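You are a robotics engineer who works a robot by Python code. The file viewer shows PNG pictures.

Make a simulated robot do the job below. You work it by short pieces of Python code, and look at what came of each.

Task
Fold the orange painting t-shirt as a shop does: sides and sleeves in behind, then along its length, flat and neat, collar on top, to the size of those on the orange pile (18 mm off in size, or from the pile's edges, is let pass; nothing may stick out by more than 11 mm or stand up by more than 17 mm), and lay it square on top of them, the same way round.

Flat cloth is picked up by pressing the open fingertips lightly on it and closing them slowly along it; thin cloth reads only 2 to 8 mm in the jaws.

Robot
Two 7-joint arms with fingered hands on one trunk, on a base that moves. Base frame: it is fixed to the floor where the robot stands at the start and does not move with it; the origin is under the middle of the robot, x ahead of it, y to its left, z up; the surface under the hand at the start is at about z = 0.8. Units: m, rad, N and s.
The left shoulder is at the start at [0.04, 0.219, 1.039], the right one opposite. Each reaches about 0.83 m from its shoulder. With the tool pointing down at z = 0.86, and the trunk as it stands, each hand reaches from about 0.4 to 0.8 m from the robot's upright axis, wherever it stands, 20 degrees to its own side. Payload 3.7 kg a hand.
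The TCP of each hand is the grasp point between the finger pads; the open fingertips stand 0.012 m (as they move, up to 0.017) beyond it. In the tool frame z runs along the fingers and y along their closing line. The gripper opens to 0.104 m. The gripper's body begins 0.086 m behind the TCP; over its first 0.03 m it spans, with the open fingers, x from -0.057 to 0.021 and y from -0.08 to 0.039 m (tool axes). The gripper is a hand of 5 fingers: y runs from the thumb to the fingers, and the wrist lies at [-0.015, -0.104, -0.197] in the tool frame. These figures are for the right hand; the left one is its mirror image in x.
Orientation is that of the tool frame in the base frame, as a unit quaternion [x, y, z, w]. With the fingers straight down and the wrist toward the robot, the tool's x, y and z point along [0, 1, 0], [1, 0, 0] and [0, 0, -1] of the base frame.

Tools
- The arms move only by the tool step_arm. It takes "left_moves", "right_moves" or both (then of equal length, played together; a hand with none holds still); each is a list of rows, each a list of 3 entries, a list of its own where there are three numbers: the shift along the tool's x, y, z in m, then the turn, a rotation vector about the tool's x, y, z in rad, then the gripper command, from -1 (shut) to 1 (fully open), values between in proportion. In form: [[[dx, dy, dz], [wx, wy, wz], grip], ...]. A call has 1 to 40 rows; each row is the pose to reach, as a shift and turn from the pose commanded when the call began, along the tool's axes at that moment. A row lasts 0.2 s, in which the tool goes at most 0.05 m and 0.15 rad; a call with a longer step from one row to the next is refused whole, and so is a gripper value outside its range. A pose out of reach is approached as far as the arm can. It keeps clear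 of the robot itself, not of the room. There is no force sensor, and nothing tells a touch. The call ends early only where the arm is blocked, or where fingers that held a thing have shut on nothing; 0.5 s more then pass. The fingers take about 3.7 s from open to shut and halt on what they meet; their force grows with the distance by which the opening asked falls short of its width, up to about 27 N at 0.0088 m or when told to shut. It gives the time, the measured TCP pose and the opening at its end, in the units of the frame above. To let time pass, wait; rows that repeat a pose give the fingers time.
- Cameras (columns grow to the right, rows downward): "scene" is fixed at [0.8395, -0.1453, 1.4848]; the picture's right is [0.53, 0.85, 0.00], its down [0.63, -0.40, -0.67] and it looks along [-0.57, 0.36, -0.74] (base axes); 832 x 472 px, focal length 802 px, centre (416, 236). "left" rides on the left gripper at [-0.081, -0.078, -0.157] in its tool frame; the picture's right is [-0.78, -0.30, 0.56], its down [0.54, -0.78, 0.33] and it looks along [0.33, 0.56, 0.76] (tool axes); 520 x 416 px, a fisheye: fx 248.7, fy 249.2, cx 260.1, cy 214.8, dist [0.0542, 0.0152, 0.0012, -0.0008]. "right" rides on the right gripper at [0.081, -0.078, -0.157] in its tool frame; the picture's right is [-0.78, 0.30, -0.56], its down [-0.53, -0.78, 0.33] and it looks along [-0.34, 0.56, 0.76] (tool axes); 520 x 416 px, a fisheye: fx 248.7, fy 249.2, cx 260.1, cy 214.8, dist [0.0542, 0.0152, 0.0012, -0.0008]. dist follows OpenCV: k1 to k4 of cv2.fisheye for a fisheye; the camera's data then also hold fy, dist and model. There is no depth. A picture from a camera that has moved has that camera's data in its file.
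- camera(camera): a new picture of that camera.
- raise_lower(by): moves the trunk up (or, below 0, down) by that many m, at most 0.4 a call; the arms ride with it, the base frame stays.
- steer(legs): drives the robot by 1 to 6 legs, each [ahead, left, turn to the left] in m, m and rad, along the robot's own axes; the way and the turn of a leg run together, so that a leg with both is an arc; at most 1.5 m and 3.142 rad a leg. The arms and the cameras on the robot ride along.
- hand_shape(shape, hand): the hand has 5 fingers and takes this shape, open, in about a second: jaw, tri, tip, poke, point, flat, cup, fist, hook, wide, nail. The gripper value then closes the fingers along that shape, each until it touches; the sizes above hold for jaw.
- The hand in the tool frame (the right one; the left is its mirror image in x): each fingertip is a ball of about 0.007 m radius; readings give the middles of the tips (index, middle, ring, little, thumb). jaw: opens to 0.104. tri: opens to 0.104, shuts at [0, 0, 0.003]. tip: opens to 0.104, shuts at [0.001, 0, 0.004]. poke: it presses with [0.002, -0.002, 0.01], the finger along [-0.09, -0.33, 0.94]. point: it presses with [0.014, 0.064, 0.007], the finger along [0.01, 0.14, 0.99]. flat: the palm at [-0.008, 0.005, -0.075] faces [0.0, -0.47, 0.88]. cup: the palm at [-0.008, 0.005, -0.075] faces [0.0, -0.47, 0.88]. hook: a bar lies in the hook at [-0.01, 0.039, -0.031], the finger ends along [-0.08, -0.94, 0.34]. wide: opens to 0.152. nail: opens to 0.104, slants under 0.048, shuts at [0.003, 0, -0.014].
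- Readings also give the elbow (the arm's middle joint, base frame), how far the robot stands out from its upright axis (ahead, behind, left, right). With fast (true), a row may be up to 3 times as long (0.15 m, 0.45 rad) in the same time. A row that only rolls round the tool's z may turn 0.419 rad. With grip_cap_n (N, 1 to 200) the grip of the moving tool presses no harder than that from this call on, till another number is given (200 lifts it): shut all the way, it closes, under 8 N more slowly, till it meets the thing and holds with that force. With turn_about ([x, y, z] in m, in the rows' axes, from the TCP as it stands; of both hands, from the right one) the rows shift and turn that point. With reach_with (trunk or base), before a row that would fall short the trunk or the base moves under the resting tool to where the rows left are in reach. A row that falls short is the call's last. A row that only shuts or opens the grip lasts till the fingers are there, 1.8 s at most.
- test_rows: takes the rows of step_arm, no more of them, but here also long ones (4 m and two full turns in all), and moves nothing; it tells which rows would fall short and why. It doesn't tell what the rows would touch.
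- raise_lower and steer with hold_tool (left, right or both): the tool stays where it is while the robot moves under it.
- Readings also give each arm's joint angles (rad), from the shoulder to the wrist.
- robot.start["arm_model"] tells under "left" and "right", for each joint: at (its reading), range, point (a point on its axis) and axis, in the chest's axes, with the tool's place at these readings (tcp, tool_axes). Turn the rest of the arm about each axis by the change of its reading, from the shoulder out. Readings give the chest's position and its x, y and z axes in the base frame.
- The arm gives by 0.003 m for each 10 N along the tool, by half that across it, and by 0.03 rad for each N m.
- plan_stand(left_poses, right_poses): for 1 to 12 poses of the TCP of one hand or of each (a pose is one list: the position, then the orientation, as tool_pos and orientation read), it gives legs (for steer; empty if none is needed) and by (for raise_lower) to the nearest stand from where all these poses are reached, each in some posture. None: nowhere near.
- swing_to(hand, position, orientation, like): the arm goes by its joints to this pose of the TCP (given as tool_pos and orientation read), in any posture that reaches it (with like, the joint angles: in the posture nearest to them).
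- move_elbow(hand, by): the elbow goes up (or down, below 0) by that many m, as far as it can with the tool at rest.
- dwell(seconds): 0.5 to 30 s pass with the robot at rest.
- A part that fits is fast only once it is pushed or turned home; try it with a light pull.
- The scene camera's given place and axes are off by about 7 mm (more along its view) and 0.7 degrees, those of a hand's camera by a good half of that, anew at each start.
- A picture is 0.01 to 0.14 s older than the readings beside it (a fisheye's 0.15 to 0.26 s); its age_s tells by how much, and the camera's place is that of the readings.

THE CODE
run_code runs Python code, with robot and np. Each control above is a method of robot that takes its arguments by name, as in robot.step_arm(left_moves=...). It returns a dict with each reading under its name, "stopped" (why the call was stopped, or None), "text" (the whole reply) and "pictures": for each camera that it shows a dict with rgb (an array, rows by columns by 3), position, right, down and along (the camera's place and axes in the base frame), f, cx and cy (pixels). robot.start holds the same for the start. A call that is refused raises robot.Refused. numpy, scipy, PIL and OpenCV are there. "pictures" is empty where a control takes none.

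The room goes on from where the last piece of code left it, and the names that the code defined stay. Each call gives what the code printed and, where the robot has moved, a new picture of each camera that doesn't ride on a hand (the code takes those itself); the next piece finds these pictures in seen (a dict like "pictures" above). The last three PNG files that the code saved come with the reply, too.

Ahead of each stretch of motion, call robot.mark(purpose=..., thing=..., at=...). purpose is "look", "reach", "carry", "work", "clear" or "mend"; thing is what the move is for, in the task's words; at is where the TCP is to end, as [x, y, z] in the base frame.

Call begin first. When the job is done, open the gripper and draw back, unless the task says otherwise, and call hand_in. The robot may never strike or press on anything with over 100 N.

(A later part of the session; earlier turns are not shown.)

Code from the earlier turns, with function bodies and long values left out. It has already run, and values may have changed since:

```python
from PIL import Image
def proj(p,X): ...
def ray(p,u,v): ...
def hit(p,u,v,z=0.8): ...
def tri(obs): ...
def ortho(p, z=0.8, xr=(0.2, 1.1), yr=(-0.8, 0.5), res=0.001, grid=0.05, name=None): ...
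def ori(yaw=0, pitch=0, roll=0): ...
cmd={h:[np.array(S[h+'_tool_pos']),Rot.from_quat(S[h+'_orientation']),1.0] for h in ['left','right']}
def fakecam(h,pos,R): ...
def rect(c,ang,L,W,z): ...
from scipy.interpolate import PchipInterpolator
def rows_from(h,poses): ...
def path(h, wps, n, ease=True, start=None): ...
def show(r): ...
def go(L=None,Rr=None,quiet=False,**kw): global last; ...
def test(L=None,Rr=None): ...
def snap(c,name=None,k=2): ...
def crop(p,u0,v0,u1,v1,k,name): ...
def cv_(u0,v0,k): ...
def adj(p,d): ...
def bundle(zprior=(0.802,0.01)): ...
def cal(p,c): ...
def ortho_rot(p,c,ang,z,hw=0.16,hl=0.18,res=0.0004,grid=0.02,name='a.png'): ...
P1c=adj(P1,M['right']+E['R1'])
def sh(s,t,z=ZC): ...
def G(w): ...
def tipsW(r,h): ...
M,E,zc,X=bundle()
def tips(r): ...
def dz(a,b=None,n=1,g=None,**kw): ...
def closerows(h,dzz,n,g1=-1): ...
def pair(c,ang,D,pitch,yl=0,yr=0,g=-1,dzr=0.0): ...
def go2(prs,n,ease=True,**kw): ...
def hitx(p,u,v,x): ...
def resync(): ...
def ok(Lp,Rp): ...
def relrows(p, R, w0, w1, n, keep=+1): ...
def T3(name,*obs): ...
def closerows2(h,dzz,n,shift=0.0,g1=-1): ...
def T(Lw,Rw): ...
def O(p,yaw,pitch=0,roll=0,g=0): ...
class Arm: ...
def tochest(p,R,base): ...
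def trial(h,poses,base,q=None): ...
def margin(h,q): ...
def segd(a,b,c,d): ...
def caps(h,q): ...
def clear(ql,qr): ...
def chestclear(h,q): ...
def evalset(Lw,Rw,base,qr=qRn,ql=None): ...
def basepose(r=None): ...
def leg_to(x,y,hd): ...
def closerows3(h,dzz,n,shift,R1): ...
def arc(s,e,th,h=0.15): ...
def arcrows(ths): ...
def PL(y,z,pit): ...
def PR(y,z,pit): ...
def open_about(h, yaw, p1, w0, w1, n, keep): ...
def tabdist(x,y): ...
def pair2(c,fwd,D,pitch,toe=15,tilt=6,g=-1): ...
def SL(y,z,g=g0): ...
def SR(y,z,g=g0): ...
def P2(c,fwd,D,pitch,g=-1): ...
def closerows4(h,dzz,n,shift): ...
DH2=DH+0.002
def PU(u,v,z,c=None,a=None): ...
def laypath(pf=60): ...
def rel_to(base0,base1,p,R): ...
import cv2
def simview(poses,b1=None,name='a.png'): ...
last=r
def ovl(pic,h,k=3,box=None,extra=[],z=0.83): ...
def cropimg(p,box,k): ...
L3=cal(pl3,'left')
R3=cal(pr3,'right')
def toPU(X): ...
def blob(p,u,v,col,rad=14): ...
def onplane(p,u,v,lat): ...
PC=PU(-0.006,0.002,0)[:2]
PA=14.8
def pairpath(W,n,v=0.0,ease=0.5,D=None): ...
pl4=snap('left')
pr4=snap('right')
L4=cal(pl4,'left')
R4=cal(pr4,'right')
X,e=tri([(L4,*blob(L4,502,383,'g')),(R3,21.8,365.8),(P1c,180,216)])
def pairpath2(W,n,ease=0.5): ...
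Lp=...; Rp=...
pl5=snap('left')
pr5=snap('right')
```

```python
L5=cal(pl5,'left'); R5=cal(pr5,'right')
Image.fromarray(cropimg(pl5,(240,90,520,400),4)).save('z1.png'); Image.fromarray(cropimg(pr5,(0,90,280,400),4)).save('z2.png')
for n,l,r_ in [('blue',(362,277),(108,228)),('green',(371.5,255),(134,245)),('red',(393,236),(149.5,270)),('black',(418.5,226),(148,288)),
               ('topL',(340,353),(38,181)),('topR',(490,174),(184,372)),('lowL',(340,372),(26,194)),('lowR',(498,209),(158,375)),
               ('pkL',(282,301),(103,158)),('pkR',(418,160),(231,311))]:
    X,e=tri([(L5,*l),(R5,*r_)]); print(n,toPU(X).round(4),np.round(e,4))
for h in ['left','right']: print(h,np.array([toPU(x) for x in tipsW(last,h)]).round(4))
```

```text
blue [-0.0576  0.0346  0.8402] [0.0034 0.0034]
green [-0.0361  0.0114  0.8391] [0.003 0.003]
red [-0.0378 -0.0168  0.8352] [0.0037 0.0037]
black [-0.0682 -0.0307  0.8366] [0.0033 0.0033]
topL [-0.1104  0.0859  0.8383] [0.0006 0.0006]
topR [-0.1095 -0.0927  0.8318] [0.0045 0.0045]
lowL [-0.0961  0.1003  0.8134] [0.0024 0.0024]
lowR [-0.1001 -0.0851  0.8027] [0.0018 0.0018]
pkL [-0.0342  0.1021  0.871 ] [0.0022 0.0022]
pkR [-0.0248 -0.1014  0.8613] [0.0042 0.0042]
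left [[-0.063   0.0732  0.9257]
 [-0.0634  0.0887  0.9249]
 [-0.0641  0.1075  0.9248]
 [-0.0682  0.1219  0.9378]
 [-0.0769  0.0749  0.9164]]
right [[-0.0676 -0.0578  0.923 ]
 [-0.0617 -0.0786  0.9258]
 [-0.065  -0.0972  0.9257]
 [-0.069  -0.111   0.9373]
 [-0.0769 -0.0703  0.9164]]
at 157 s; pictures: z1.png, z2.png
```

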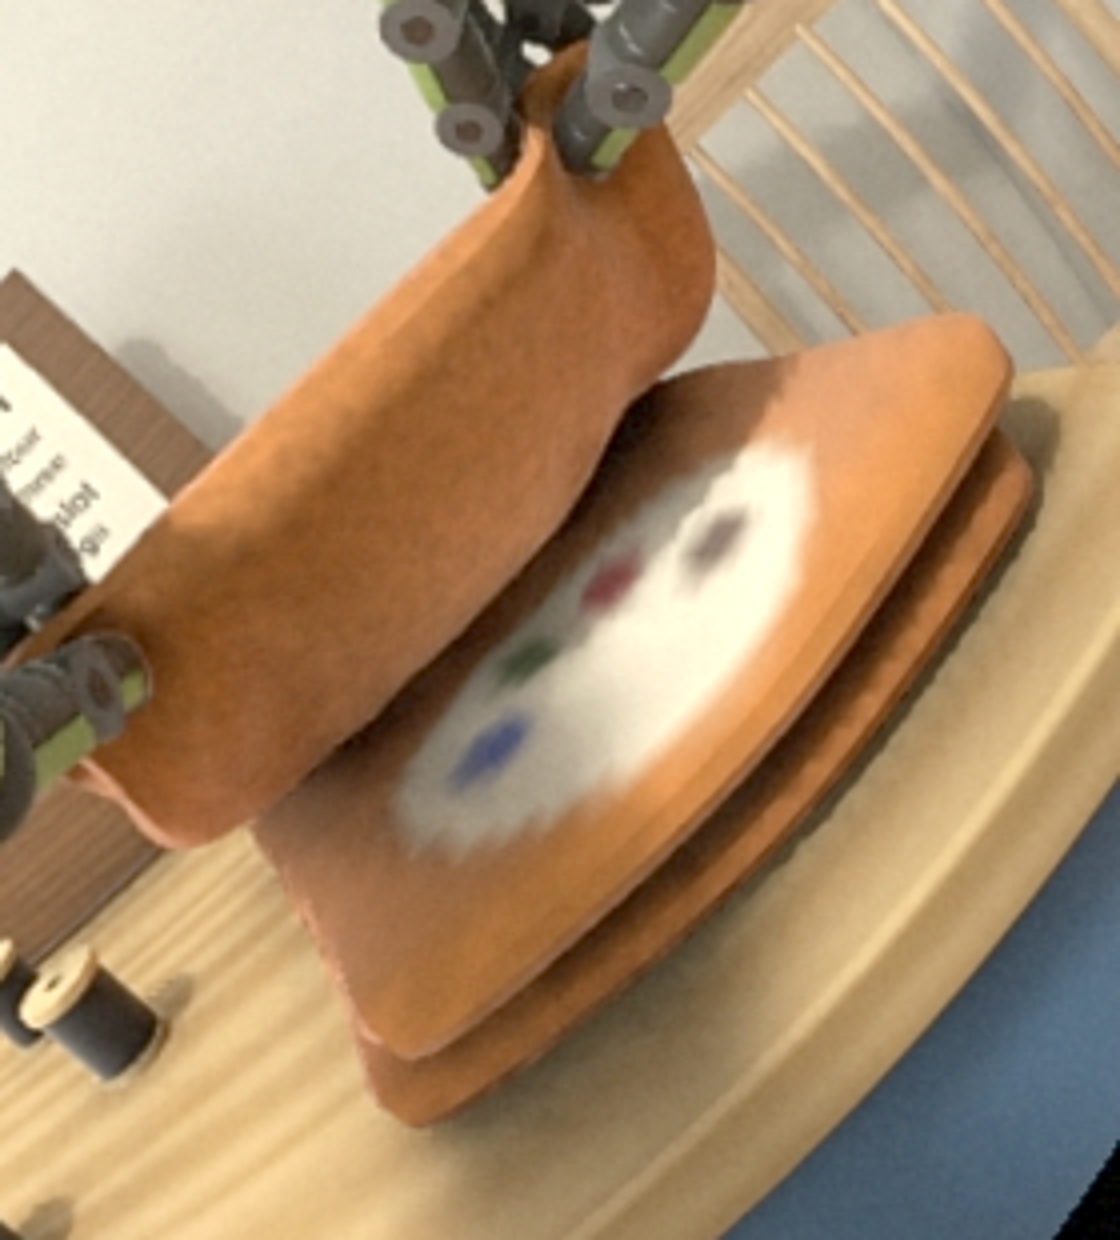

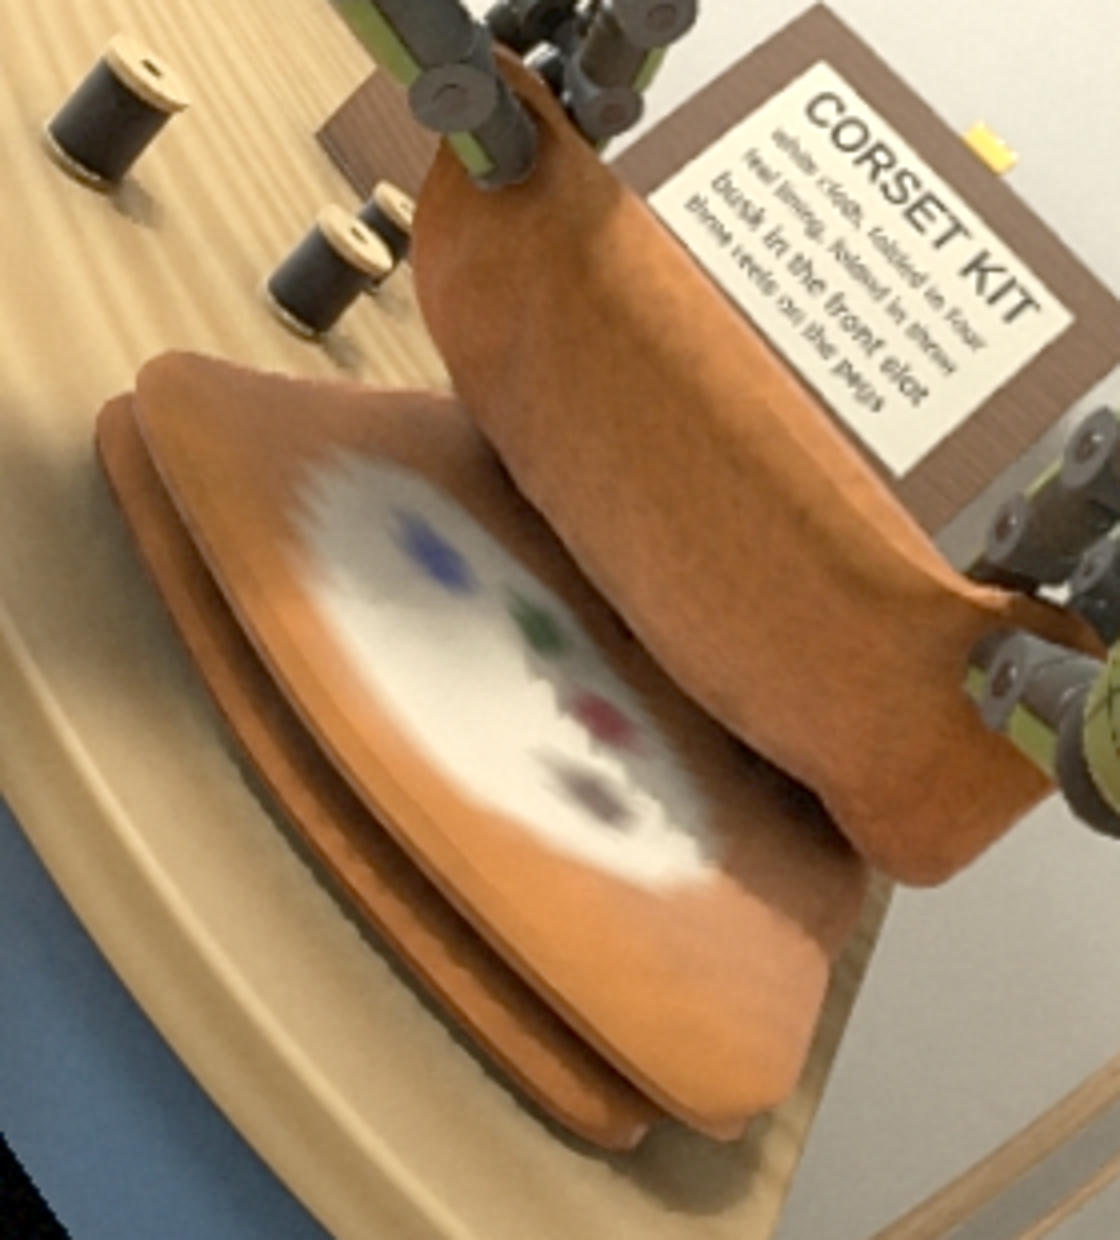

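```python
Lp,Rp=pairpath2([(-0.075,0.004,0.918,52,DH2),(-0.094,0.0035,0.886,55,DH2),(-0.103,0.003,0.855,57,DH2)],7)
if ok(Lp,Rp):
    r=go(Lp,Rp)
pl6=snap('left'); pr6=snap('right')
Image.fromarray(cropimg(pl6,(200,60,520,400),4)).save('z1.png'); Image.fromarray(cropimg(pr6,(0,60,320,400),4)).save('z2.png')
for h in ['left','right']: print(h,np.array([toPU(x) for x in tipsW(last,h)]).round(4))
```

```text
left [ 0.3886 -0.5106  0.8558] err [-0.0002  0.0003  0.0008] [-0.004 -0.002 -0.   ] w 0.001 elbow [0.066, -0.2319, 0.9788]
right [ 0.4275 -0.658   0.856 ] err [-0.0004  0.001   0.001 ] [ 0.001  0.003 -0.001] w 0.001 elbow [0.1921, -1.0731, 0.9169]
t 158.5 stopped None chest [-0.0861, -0.6932, 1.103]
left [[-0.0924  0.0717  0.8638]
 [-0.092   0.0881  0.8626]
 [-0.0933  0.106   0.8627]
 [-0.0985  0.1205  0.8753]
 [-0.1055  0.0735  0.8533]]
right [[-0.0959 -0.0587  0.8613]
 [-0.0903 -0.0795  0.8646]
 [-0.0936 -0.0981  0.8642]
 [-0.0986 -0.1118  0.8755]
 [-0.1047 -0.0711  0.854 ]]
at 158 s; pictures: scene, z1.png, z2.png
```

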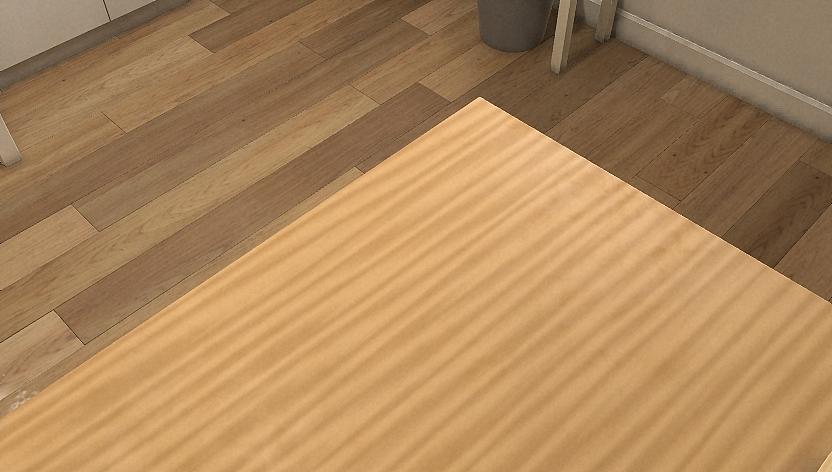

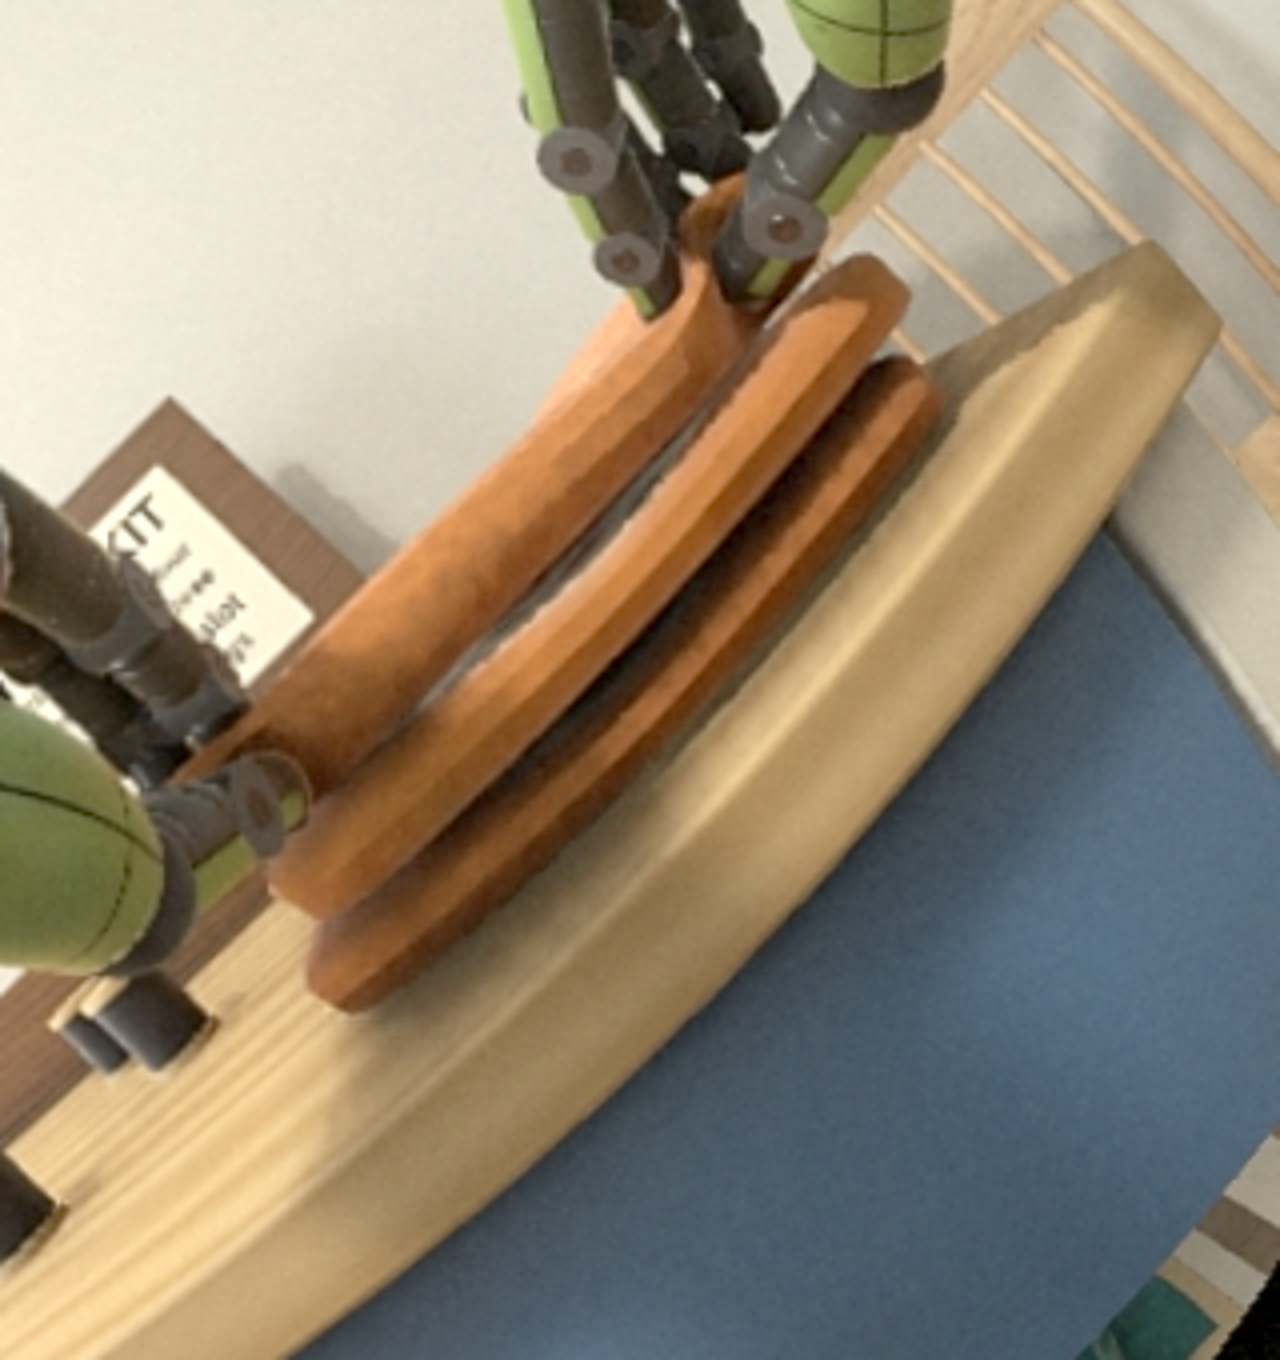

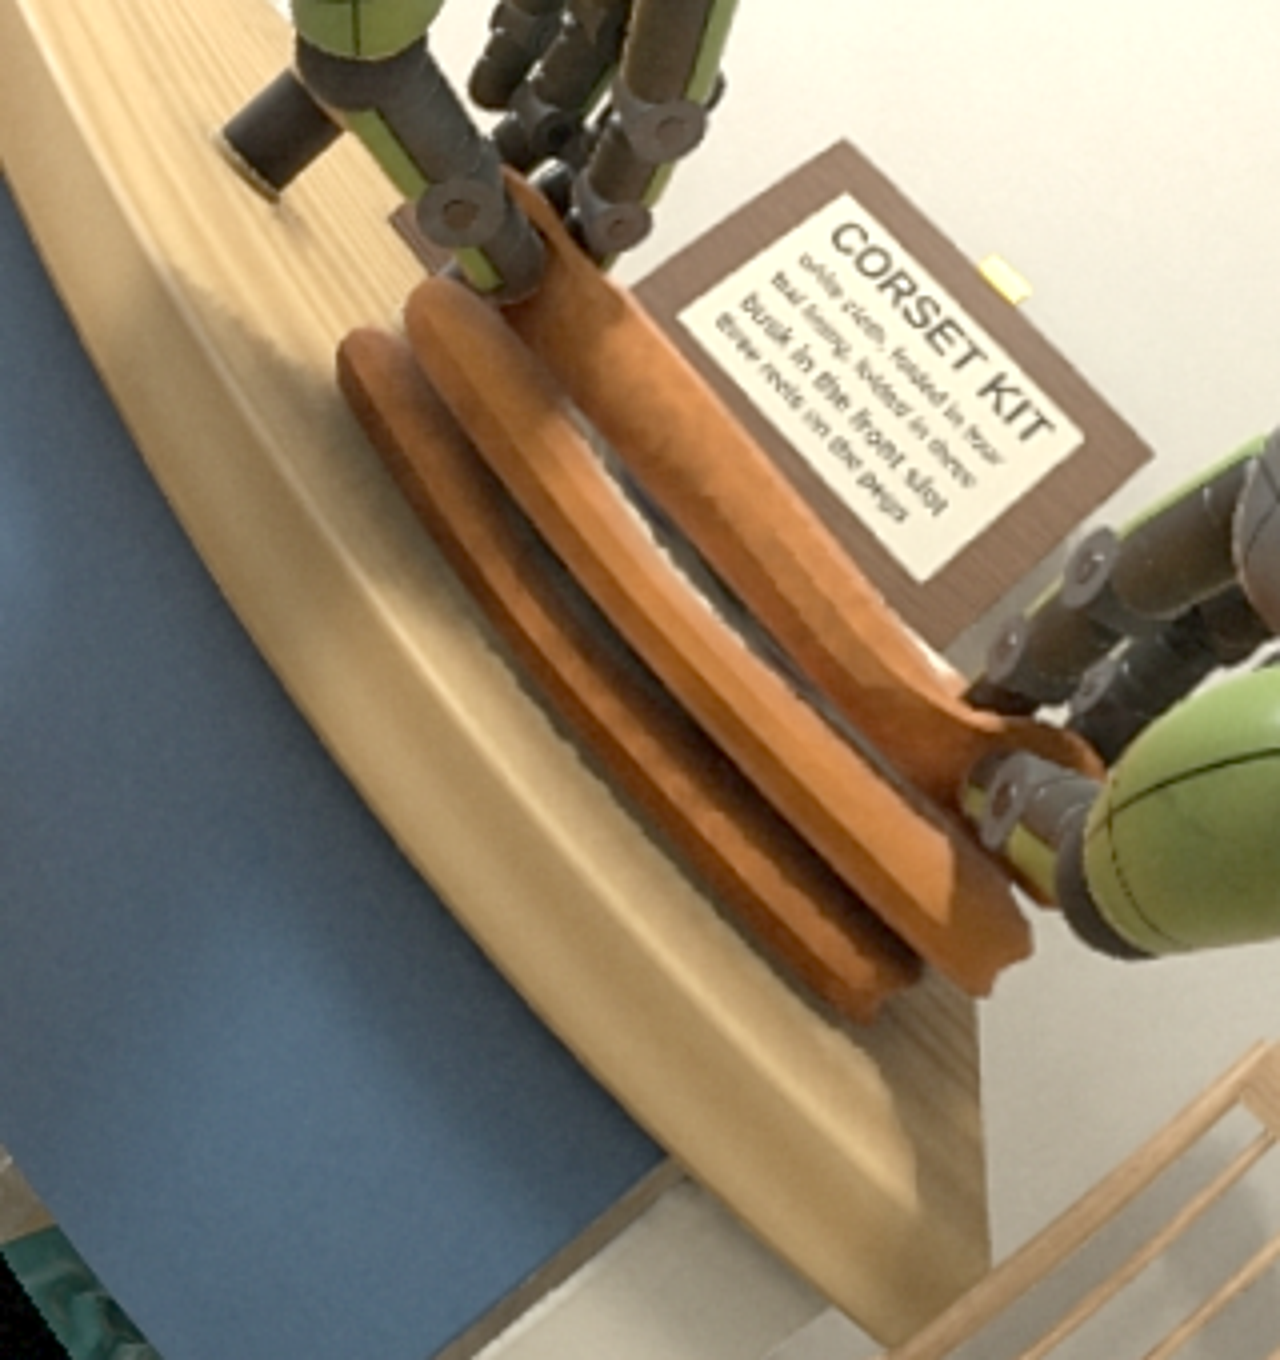

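```python
robot.mark(purpose='clear',thing='the folded t-shirt',at=[float(x) for x in PU(-0.15,0.003,0.87)])
Uv=PU(1,0,0)-PU(0,0,0); Vv=PU(0,1,0)-PU(0,0,0); Zv=np.array([0,0,1.])
rows={}
for h in ['left','right']:
    p,R,_=cmd[h]; yv=R.apply([0,1,0]); out=[]
    for w,s in [(0.005,0.003),(0.010,0.006),(0.015,0.009),(0.020,0.011),(0.024,0.013)]:
        out.append((p+yv*s,R,G(w)))
    p1=out[-1][0]
    for b,zz in [(0.004,0),(0.011,-0.001),(0.020,-0.001),(0.030,-0.001),(0.041,0),(0.050,0.002),(0.055,0.004)]:
        out.append((p1-Uv*b+Zv*zz,R,G(0.024)))
    rows[h]=out
if ok(rows['left'],rows['right']):
    r=go(rows['left'],rows['right'])
pl7=snap('left'); pr7=snap('right')
Image.fromarray(cropimg(pl7,(200,60,520,400),4)).save('z1.png'); Image.fromarray(cropimg(pr7,(0,60,320,400),4)).save('z2.png')
for h in ['left','right']: print(h,np.array([toPU(x) for x in tipsW(last,h)]).round(4))
```

```text
left [ 0.3439 -0.5279  0.8693] err [ 0.0012 -0.0003 -0.0003] [-0.001  0.     0.001] w 0.0228 elbow [0.0592, -0.2301, 0.9712]
right [ 0.3797 -0.6666  0.8692] err [ 0.0002  0.0006 -0.0004] [ 0.003  0.005 -0.001] w 0.0261 elbow [0.1791, -1.087, 0.9171]
t 161.9 stopped None chest [-0.0861, -0.6933, 1.1016]
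left [[-0.1399  0.0621  0.8807]
 [-0.1354  0.0782  0.885 ]
 [-0.1329  0.0948  0.8921]
 [-0.1384  0.1087  0.9025]
 [-0.1574  0.0818  0.8512]]
right [[-0.1421 -0.056   0.8807]
 [-0.136  -0.0718  0.8847]
 [-0.1346 -0.0879  0.891 ]
 [-0.139  -0.1035  0.9015]
 [-0.1586 -0.0751  0.8521]]
at 162 s; pictures: scene, z1.png, z2.png
```

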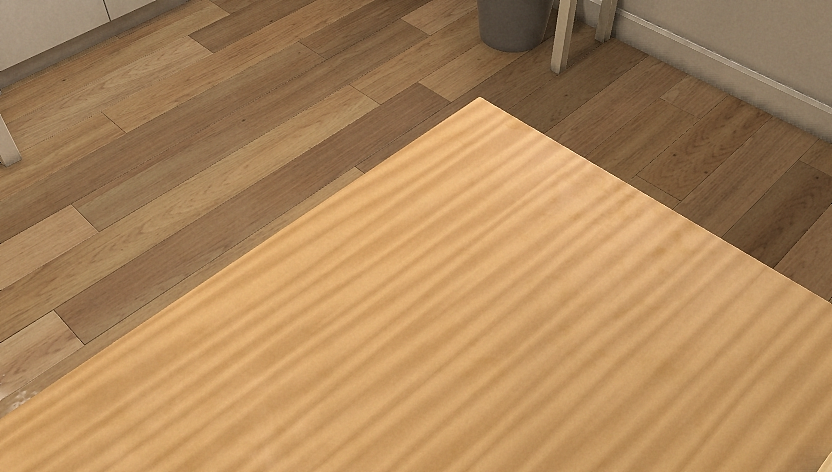

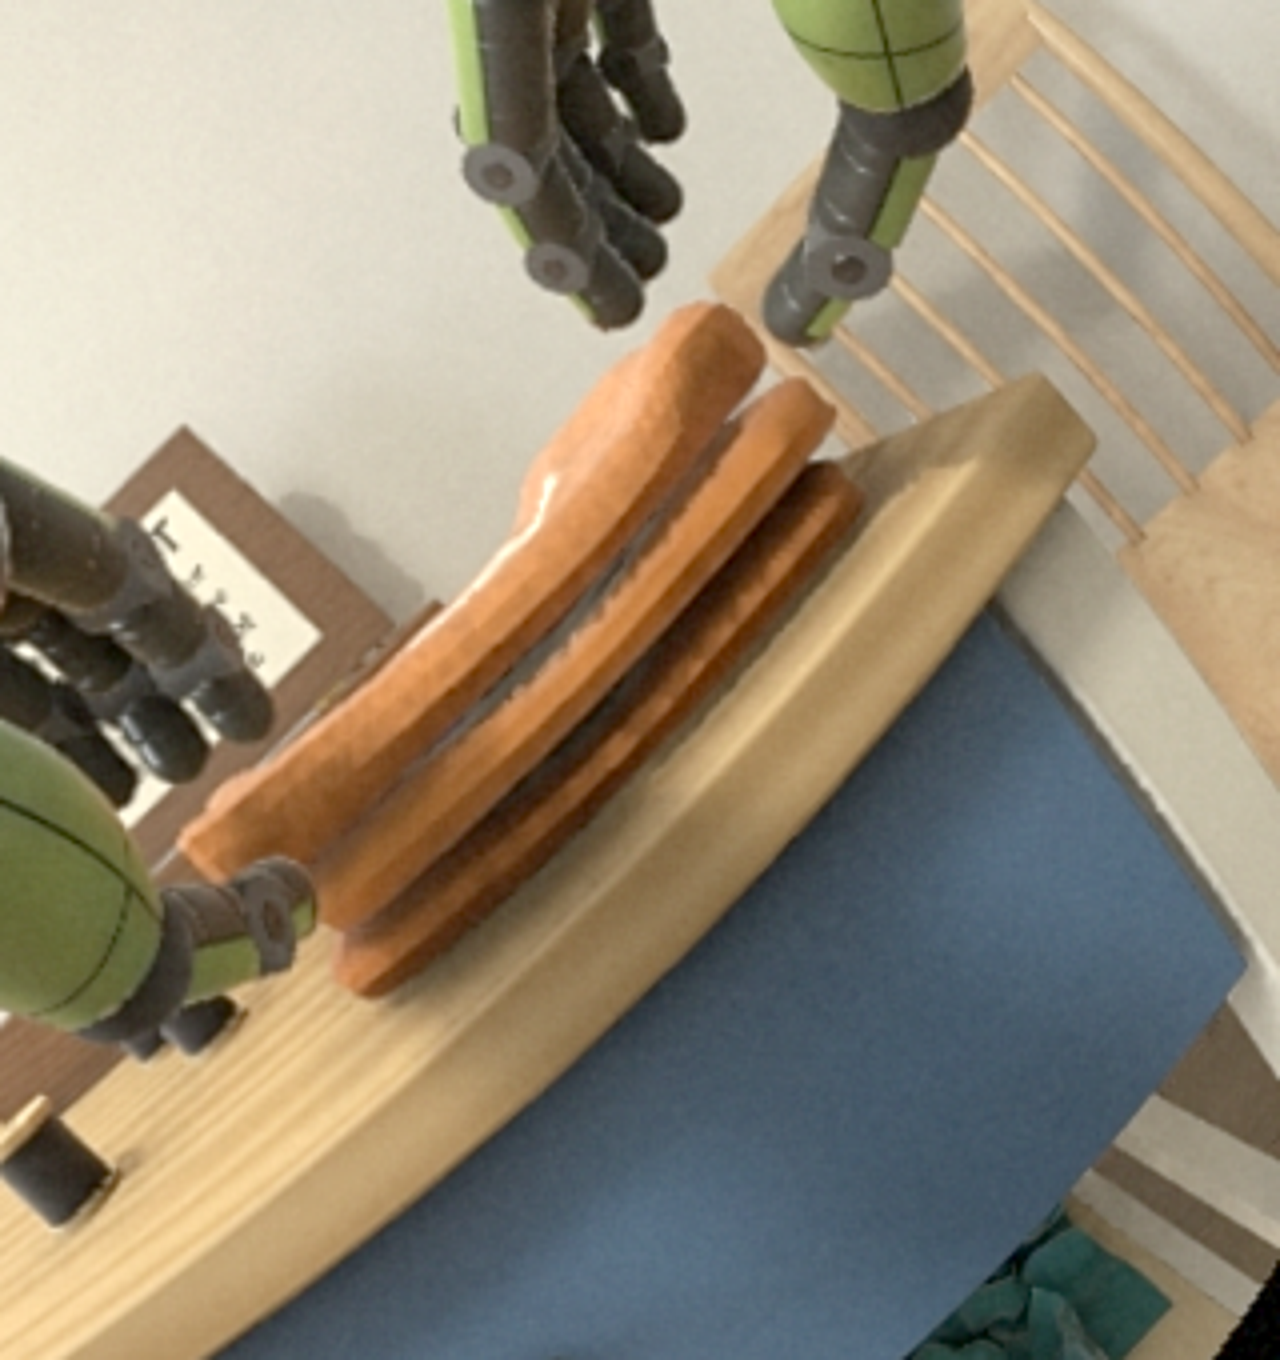

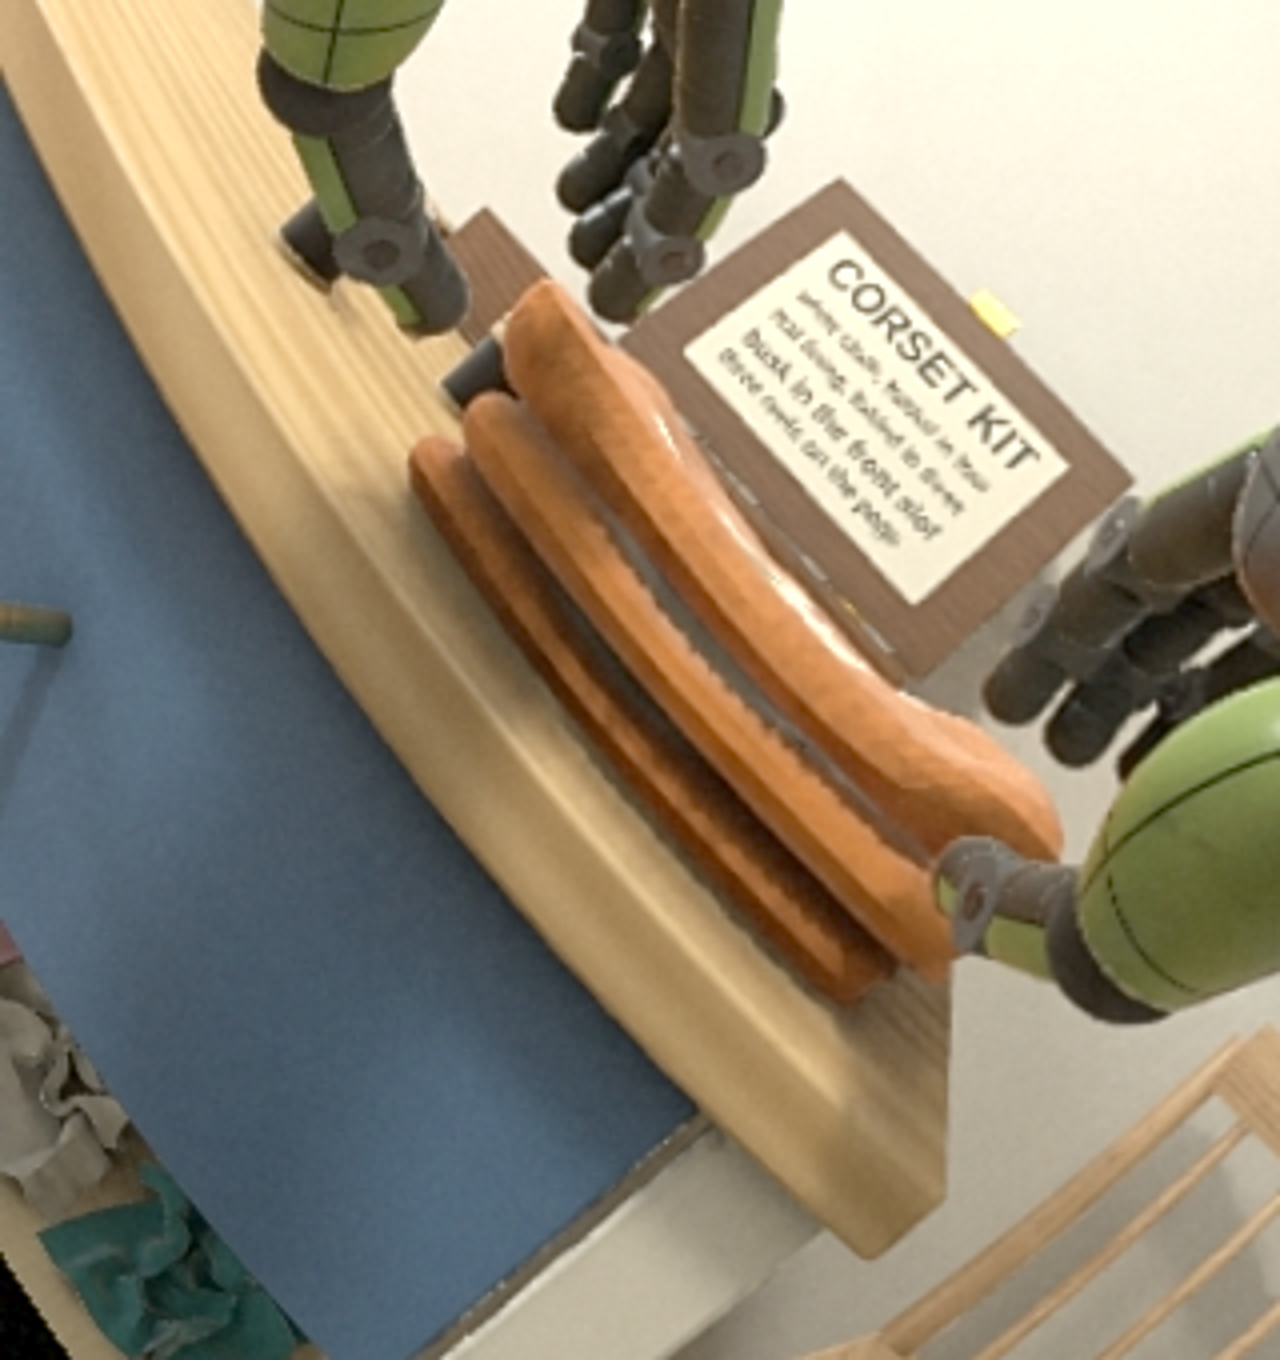

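```python
def elev(p,u0,vr=(0.16,-0.16),zr=(0.79,0.91),res=0.00025,gam=True):
    vs=np.arange(vr[0],vr[1],-res); zs=np.arange(zr[1],zr[0],-res); V,Z=np.meshgrid(vs,zs)
    Xw=PU(u0,0,0)+V[...,None]*Vv+Z[...,None]*Zv
    uv=proj(p,Xw).astype(np.float32); im=cv2.remap(p['rgb'],uv[...,0],uv[...,1],cv2.INTER_CUBIC)
    if gam: im=np.clip((im/255.)**0.75*1.1*255,0,255).astype(np.uint8)
    ov=im.copy()
    for z in np.arange(0.80,zr[1],0.01): cv2.line(ov,(0,int((zr[1]-z)/res)),(im.shape[1],int((zr[1]-z)/res)),(0,255,255),1)
    for v in np.arange(-0.14,0.15,0.02): cv2.line(ov,(int((vr[0]-v)/res),0),(int((vr[0]-v)/res),im.shape[0]),(0,255,255),1)
    im=cv2.addWeighted(im,0.75,ov,0.25,0)
    for z in np.arange(0.80,zr[1],0.01): cv2.putText(im,f'{z*1000:.0f}',(2,int((zr[1]-z)/res)-2),0,0.4,(0,0,255),1)
    for v in np.arange(-0.14,0.15,0.02): cv2.putText(im,f'{v*1000:.0f}',(int((vr[0]-v)/res)+2,12),0,0.4,(0,0,255),1)
    return im
L7=cal(pl7,'left'); R7=cal(pr7,'right'); print(toPU(L7['position']),toPU(R7['position']))
Image.fromarray(np.concatenate([elev(L7,-0.11),elev(R7,-0.11)],0)).save('e1.png')
```

```text
[-0.33881345  0.04776823  0.87272008] [-0.34236515 -0.04588311  0.87324398]
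at 162 s; pictures: e1.png
```

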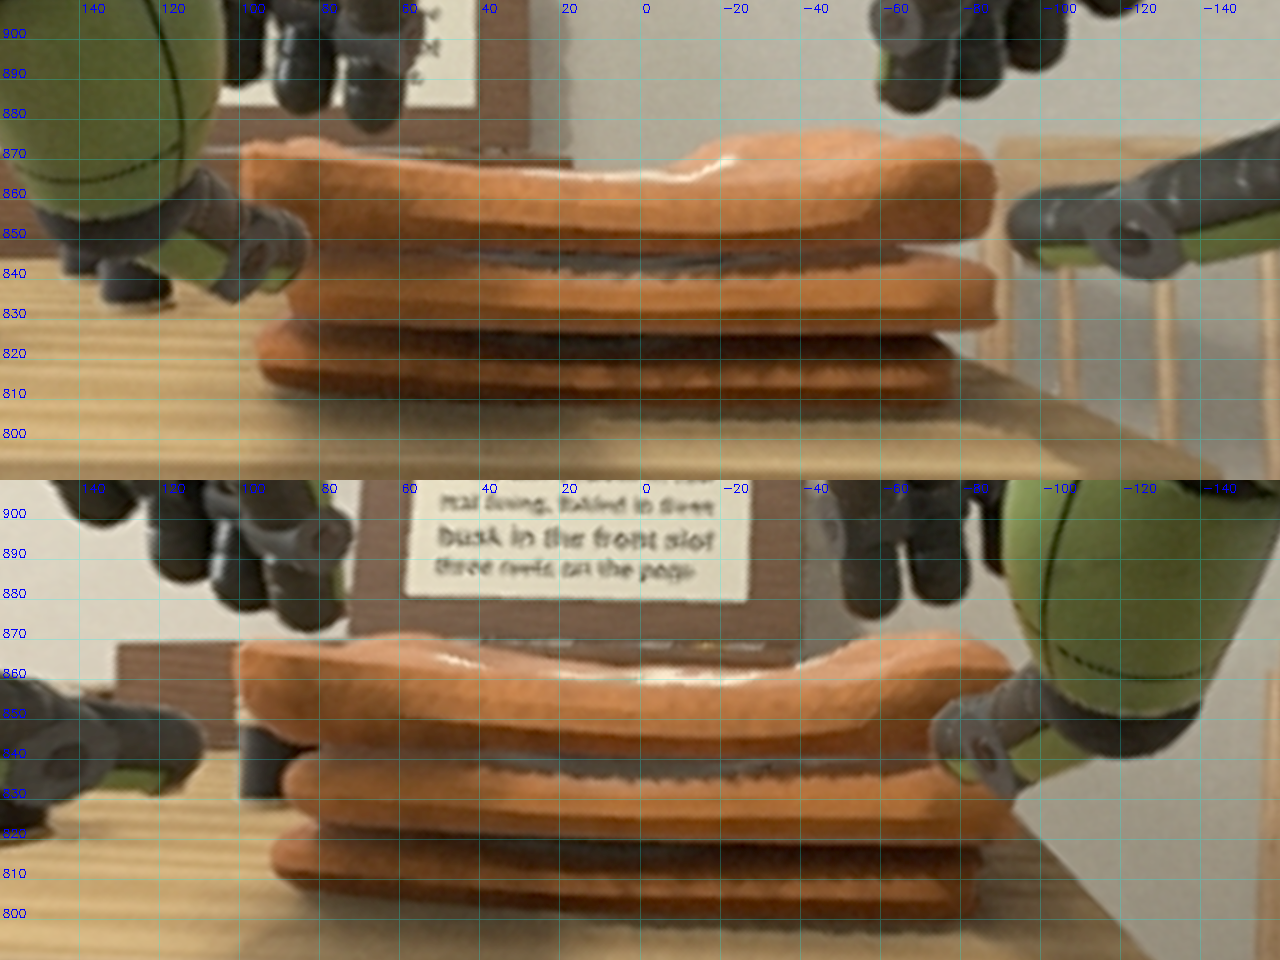

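```python
def simview2(poses,pics,z=0.86):
    ims=[]
    for h,pic,(pos,R) in zip(['left','right'],pics,poses):
        fc=cal(fakecam(h,pos,R),h); im=pic['rgb'].copy()
        C=[(0.125,0.105),(0.125,-0.105),(-0.119,-0.105),(-0.119,0.105)]
        for i in range(4):
            a=np.array(C[i]); b=np.array(C[(i+1)%4])
            pts=np.array([PU(*(a+(b-a)*t),z) for t in np.linspace(0,1,20)])
            uv=proj(fc,pts); cv2.polylines(im,[uv.astype(np.int32)],False,(0,255,255) if i else (255,0,255),2)
        ims.append(im)
    return np.concatenate(ims,1)
out=[]
cands=[pair2(PU(-0.05,0,0.98),PA,0.20,28,10,0,0),pair2(PU(-0.03,0,1.02),PA,0.24,28,0,0,0),pair2(PU(-0.06,0,0.98),PA,0.22,15,0,0,0)]
for W in cands:
    out.append(simview2([w[:2] for w in W],[pl7,pr7]))
    print(toPU(fakecam('left',*W[0][:2])['position']).round(3))
    e,m,c,cc,ol,orr=evalset(path('left',[W[0]],10),path('right',[W[1]],10),basepose(),qr=np.array(last['right_joint angles']),ql=np.array(last['left_joint angles'])); print(e,m,c,cc)
Image.fromarray(np.concatenate(out,0)).save('s1.png')
```

```text
[-0.204  0.034  1.076]
3.309877993063913e-05 0.23571140285818348 0.0175681147885621 0.10028126123330931
[-0.172  0.039  1.122]
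3.450378598980266e-05 0.22910989678223892 0.024929979590420884 0.1009672506950988
[-0.176  0.029  1.111]
4.391404070195603e-05 0.2129487028353796 0.0071370120118475905 0.09946053435645118
at 162 s; pictures: s1.png
```

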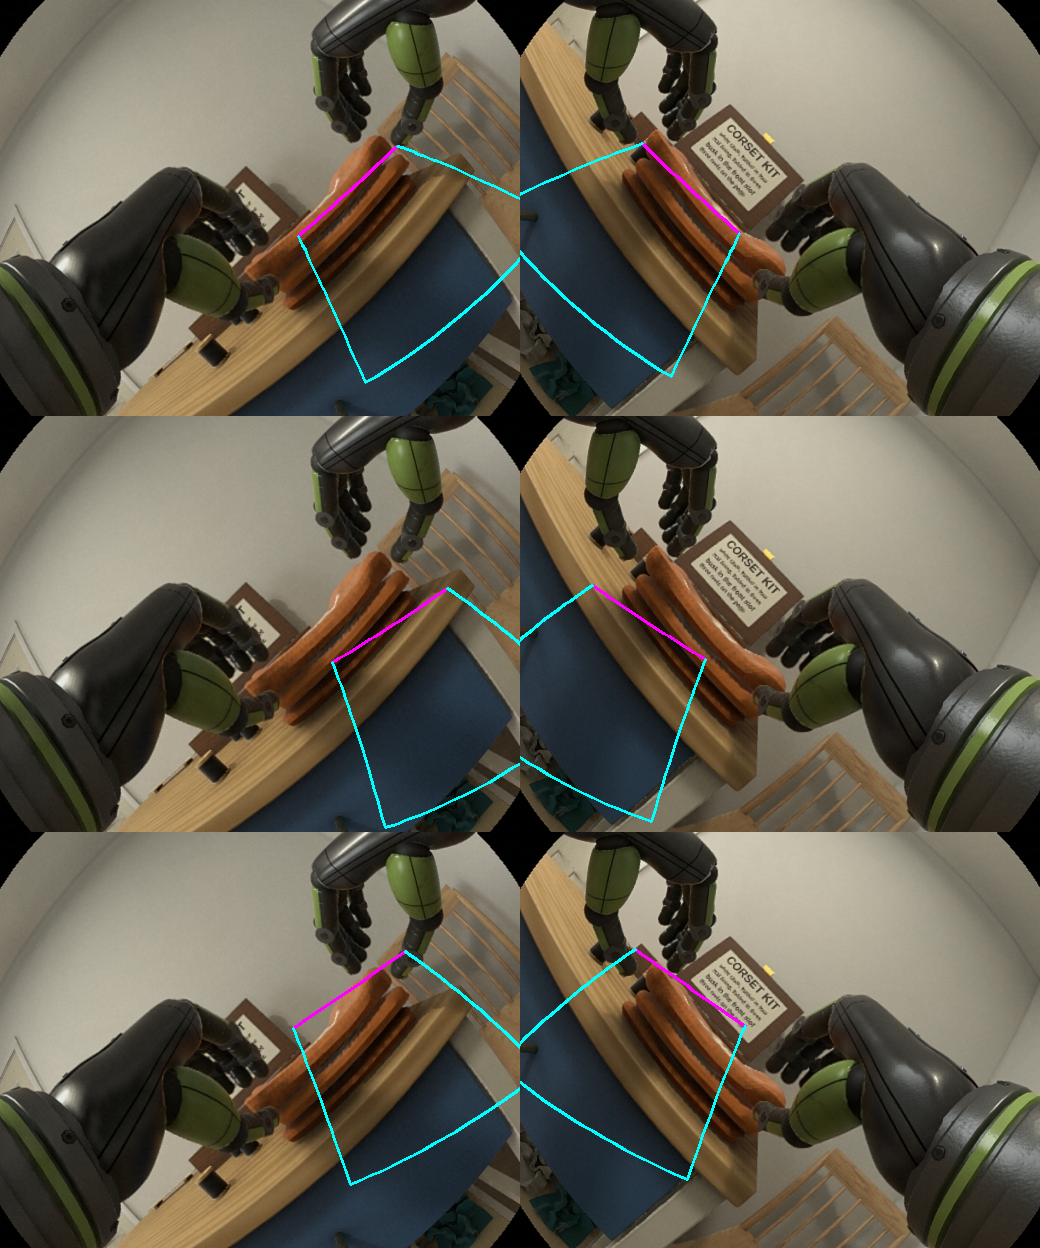

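```python
g0=G(0.024)
W=pair2(PU(-0.035,0,0.98),PA,0.21,18,22,2,g0); Wm=pair2(PU(-0.125,0.002,0.925),PA,0.18,43,21,6,g0)
Lp=path('left',[Wm[0],W[0]],11); Rp=path('right',[Wm[1],W[1]],11)
e,m,c,cc,ol,orr=evalset(Lp,Rp,basepose(),qr=np.array(last['right_joint angles']),ql=np.array(last['left_joint angles'])); print(e,m,c,cc)
robot.mark(purpose='reach',thing='the folded t-shirt',at=[float(x) for x in PU(-0.035,0,0.98)])
if c>0.025 and ok(Lp,Rp):
    r=go(Lp,Rp)
    pl8=snap('left'); pr8=snap('right'); L8=cal(pl8,'left'); R8=cal(pr8,'right')
    Image.fromarray(np.concatenate([cropimg(pl8,(160,100,520,416),3),cropimg(pr8,(0,100,360,416),3)],1)).save('t1.png')
    ortho_rot(L8,PC,PA,0.858,name='o1.png'); ortho_rot(R8,PC,PA,0.858,name='o2.png')
```

```text
4.7699691889785806e-05 0.17261951920721508 0.04578167394295892 0.09797837405605934
left [ 0.4492 -0.469   0.9804] err [ 0.0012 -0.0001  0.0004] [-0.002  0.001 -0.003] w 0.0228 elbow [0.0991, -0.2261, 1.134]
right [ 0.5018 -0.6711  0.9802] err [0.0001 0.0009 0.0002] [0.002 0.003 0.001] w 0.0261 elbow [0.2871, -1.0361, 1.0599]
t 164.7 stopped None chest [-0.0847, -0.693, 1.1021]
at 165 s; pictures: scene, o1.png, o2.png
```

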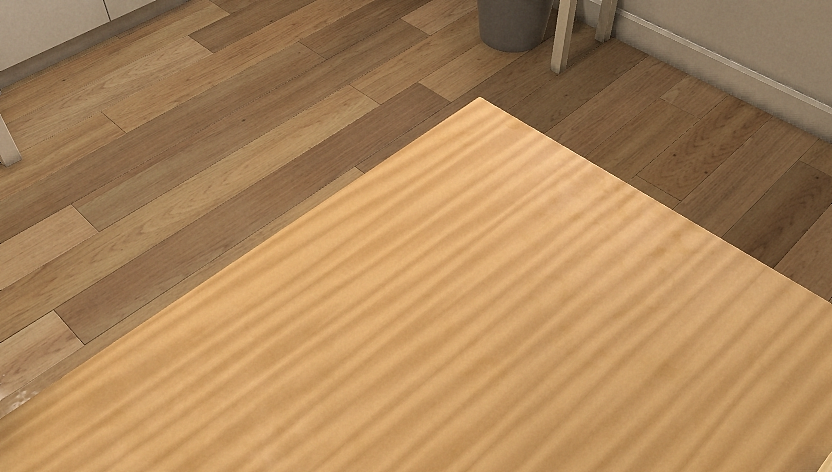

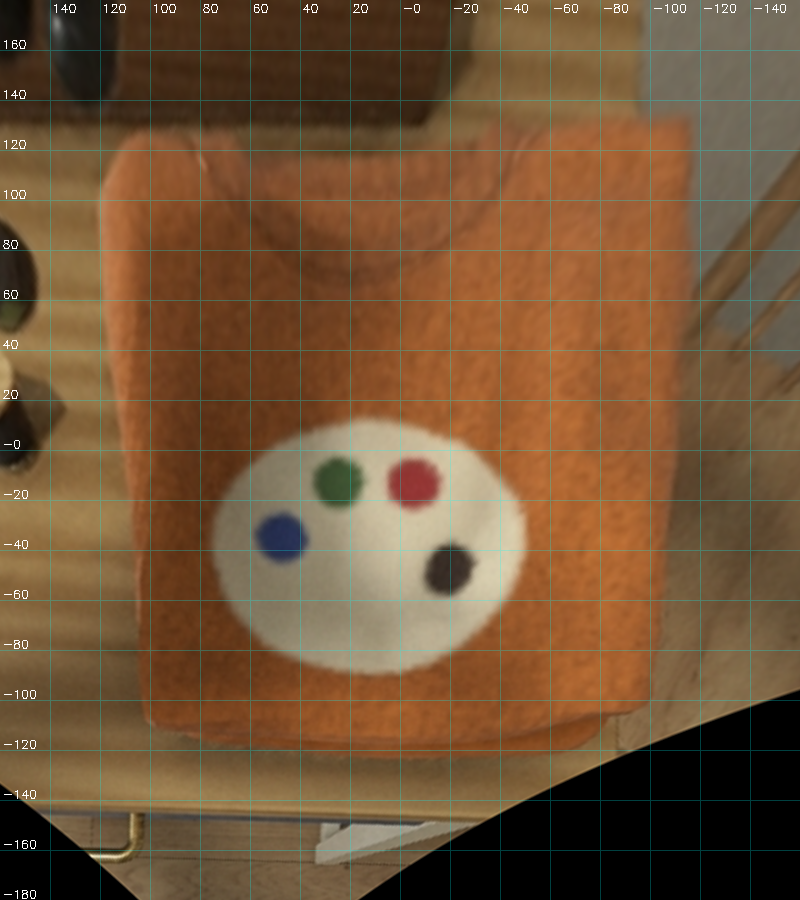

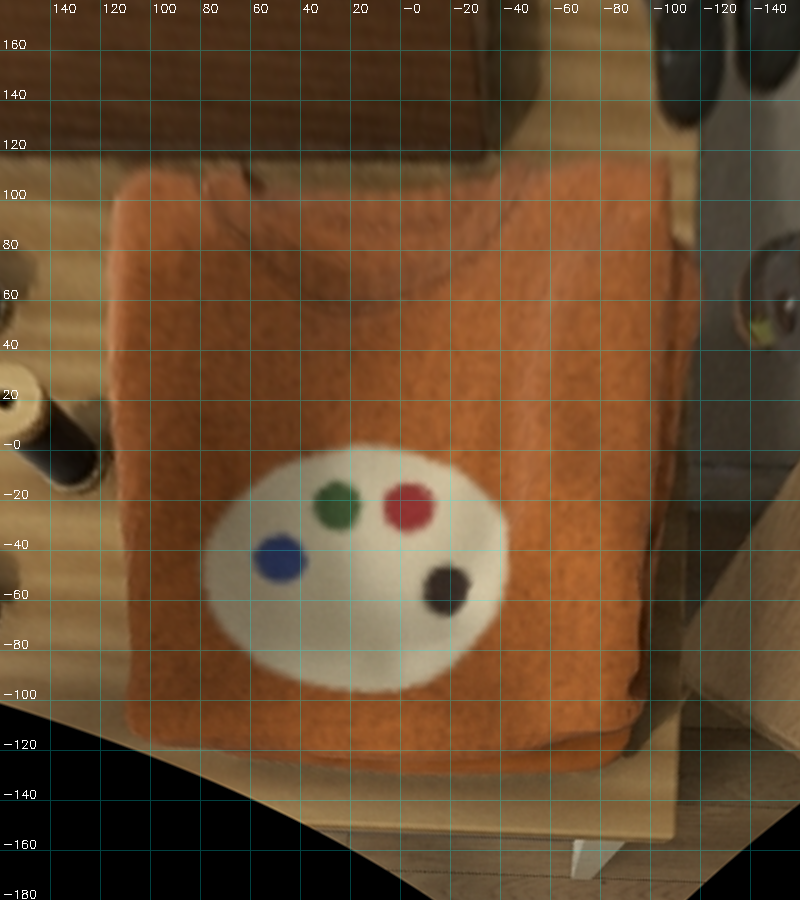

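```python
Image.fromarray(cropimg(pl8,(230,140,520,416),4)).save('z1.png'); Image.fromarray(cropimg(pr8,(0,140,290,416),4)).save('z2.png')
Image.fromarray(np.concatenate([pl8['rgb'],pr8['rgb']],1)).resize((2080,832),Image.LANCZOS).save('z3.png')
print(toPU(L8['position']),toPU(R8['position'])); print(M)
```

```text
[-0.17790892  0.06429596  1.09682649] [-0.18036872 -0.06777436  1.09961704]
{'left': array([ 2.15797603e-05, -3.78906619e-05,  3.56663595e-03, -7.97376999e-04,
        1.53782146e-04, -4.23191930e-04]), 'right': array([ 0.00259113,  0.0028332 ,  0.00079009, -0.00391739,  0.00327051,
       -0.0078995 ]), 'scene': array([ 0.00416585, -0.00079299, -0.00309592,  0.00406798,  0.00240295,
        0.00367943])}
at 165 s; pictures: z1.png, z2.png
```

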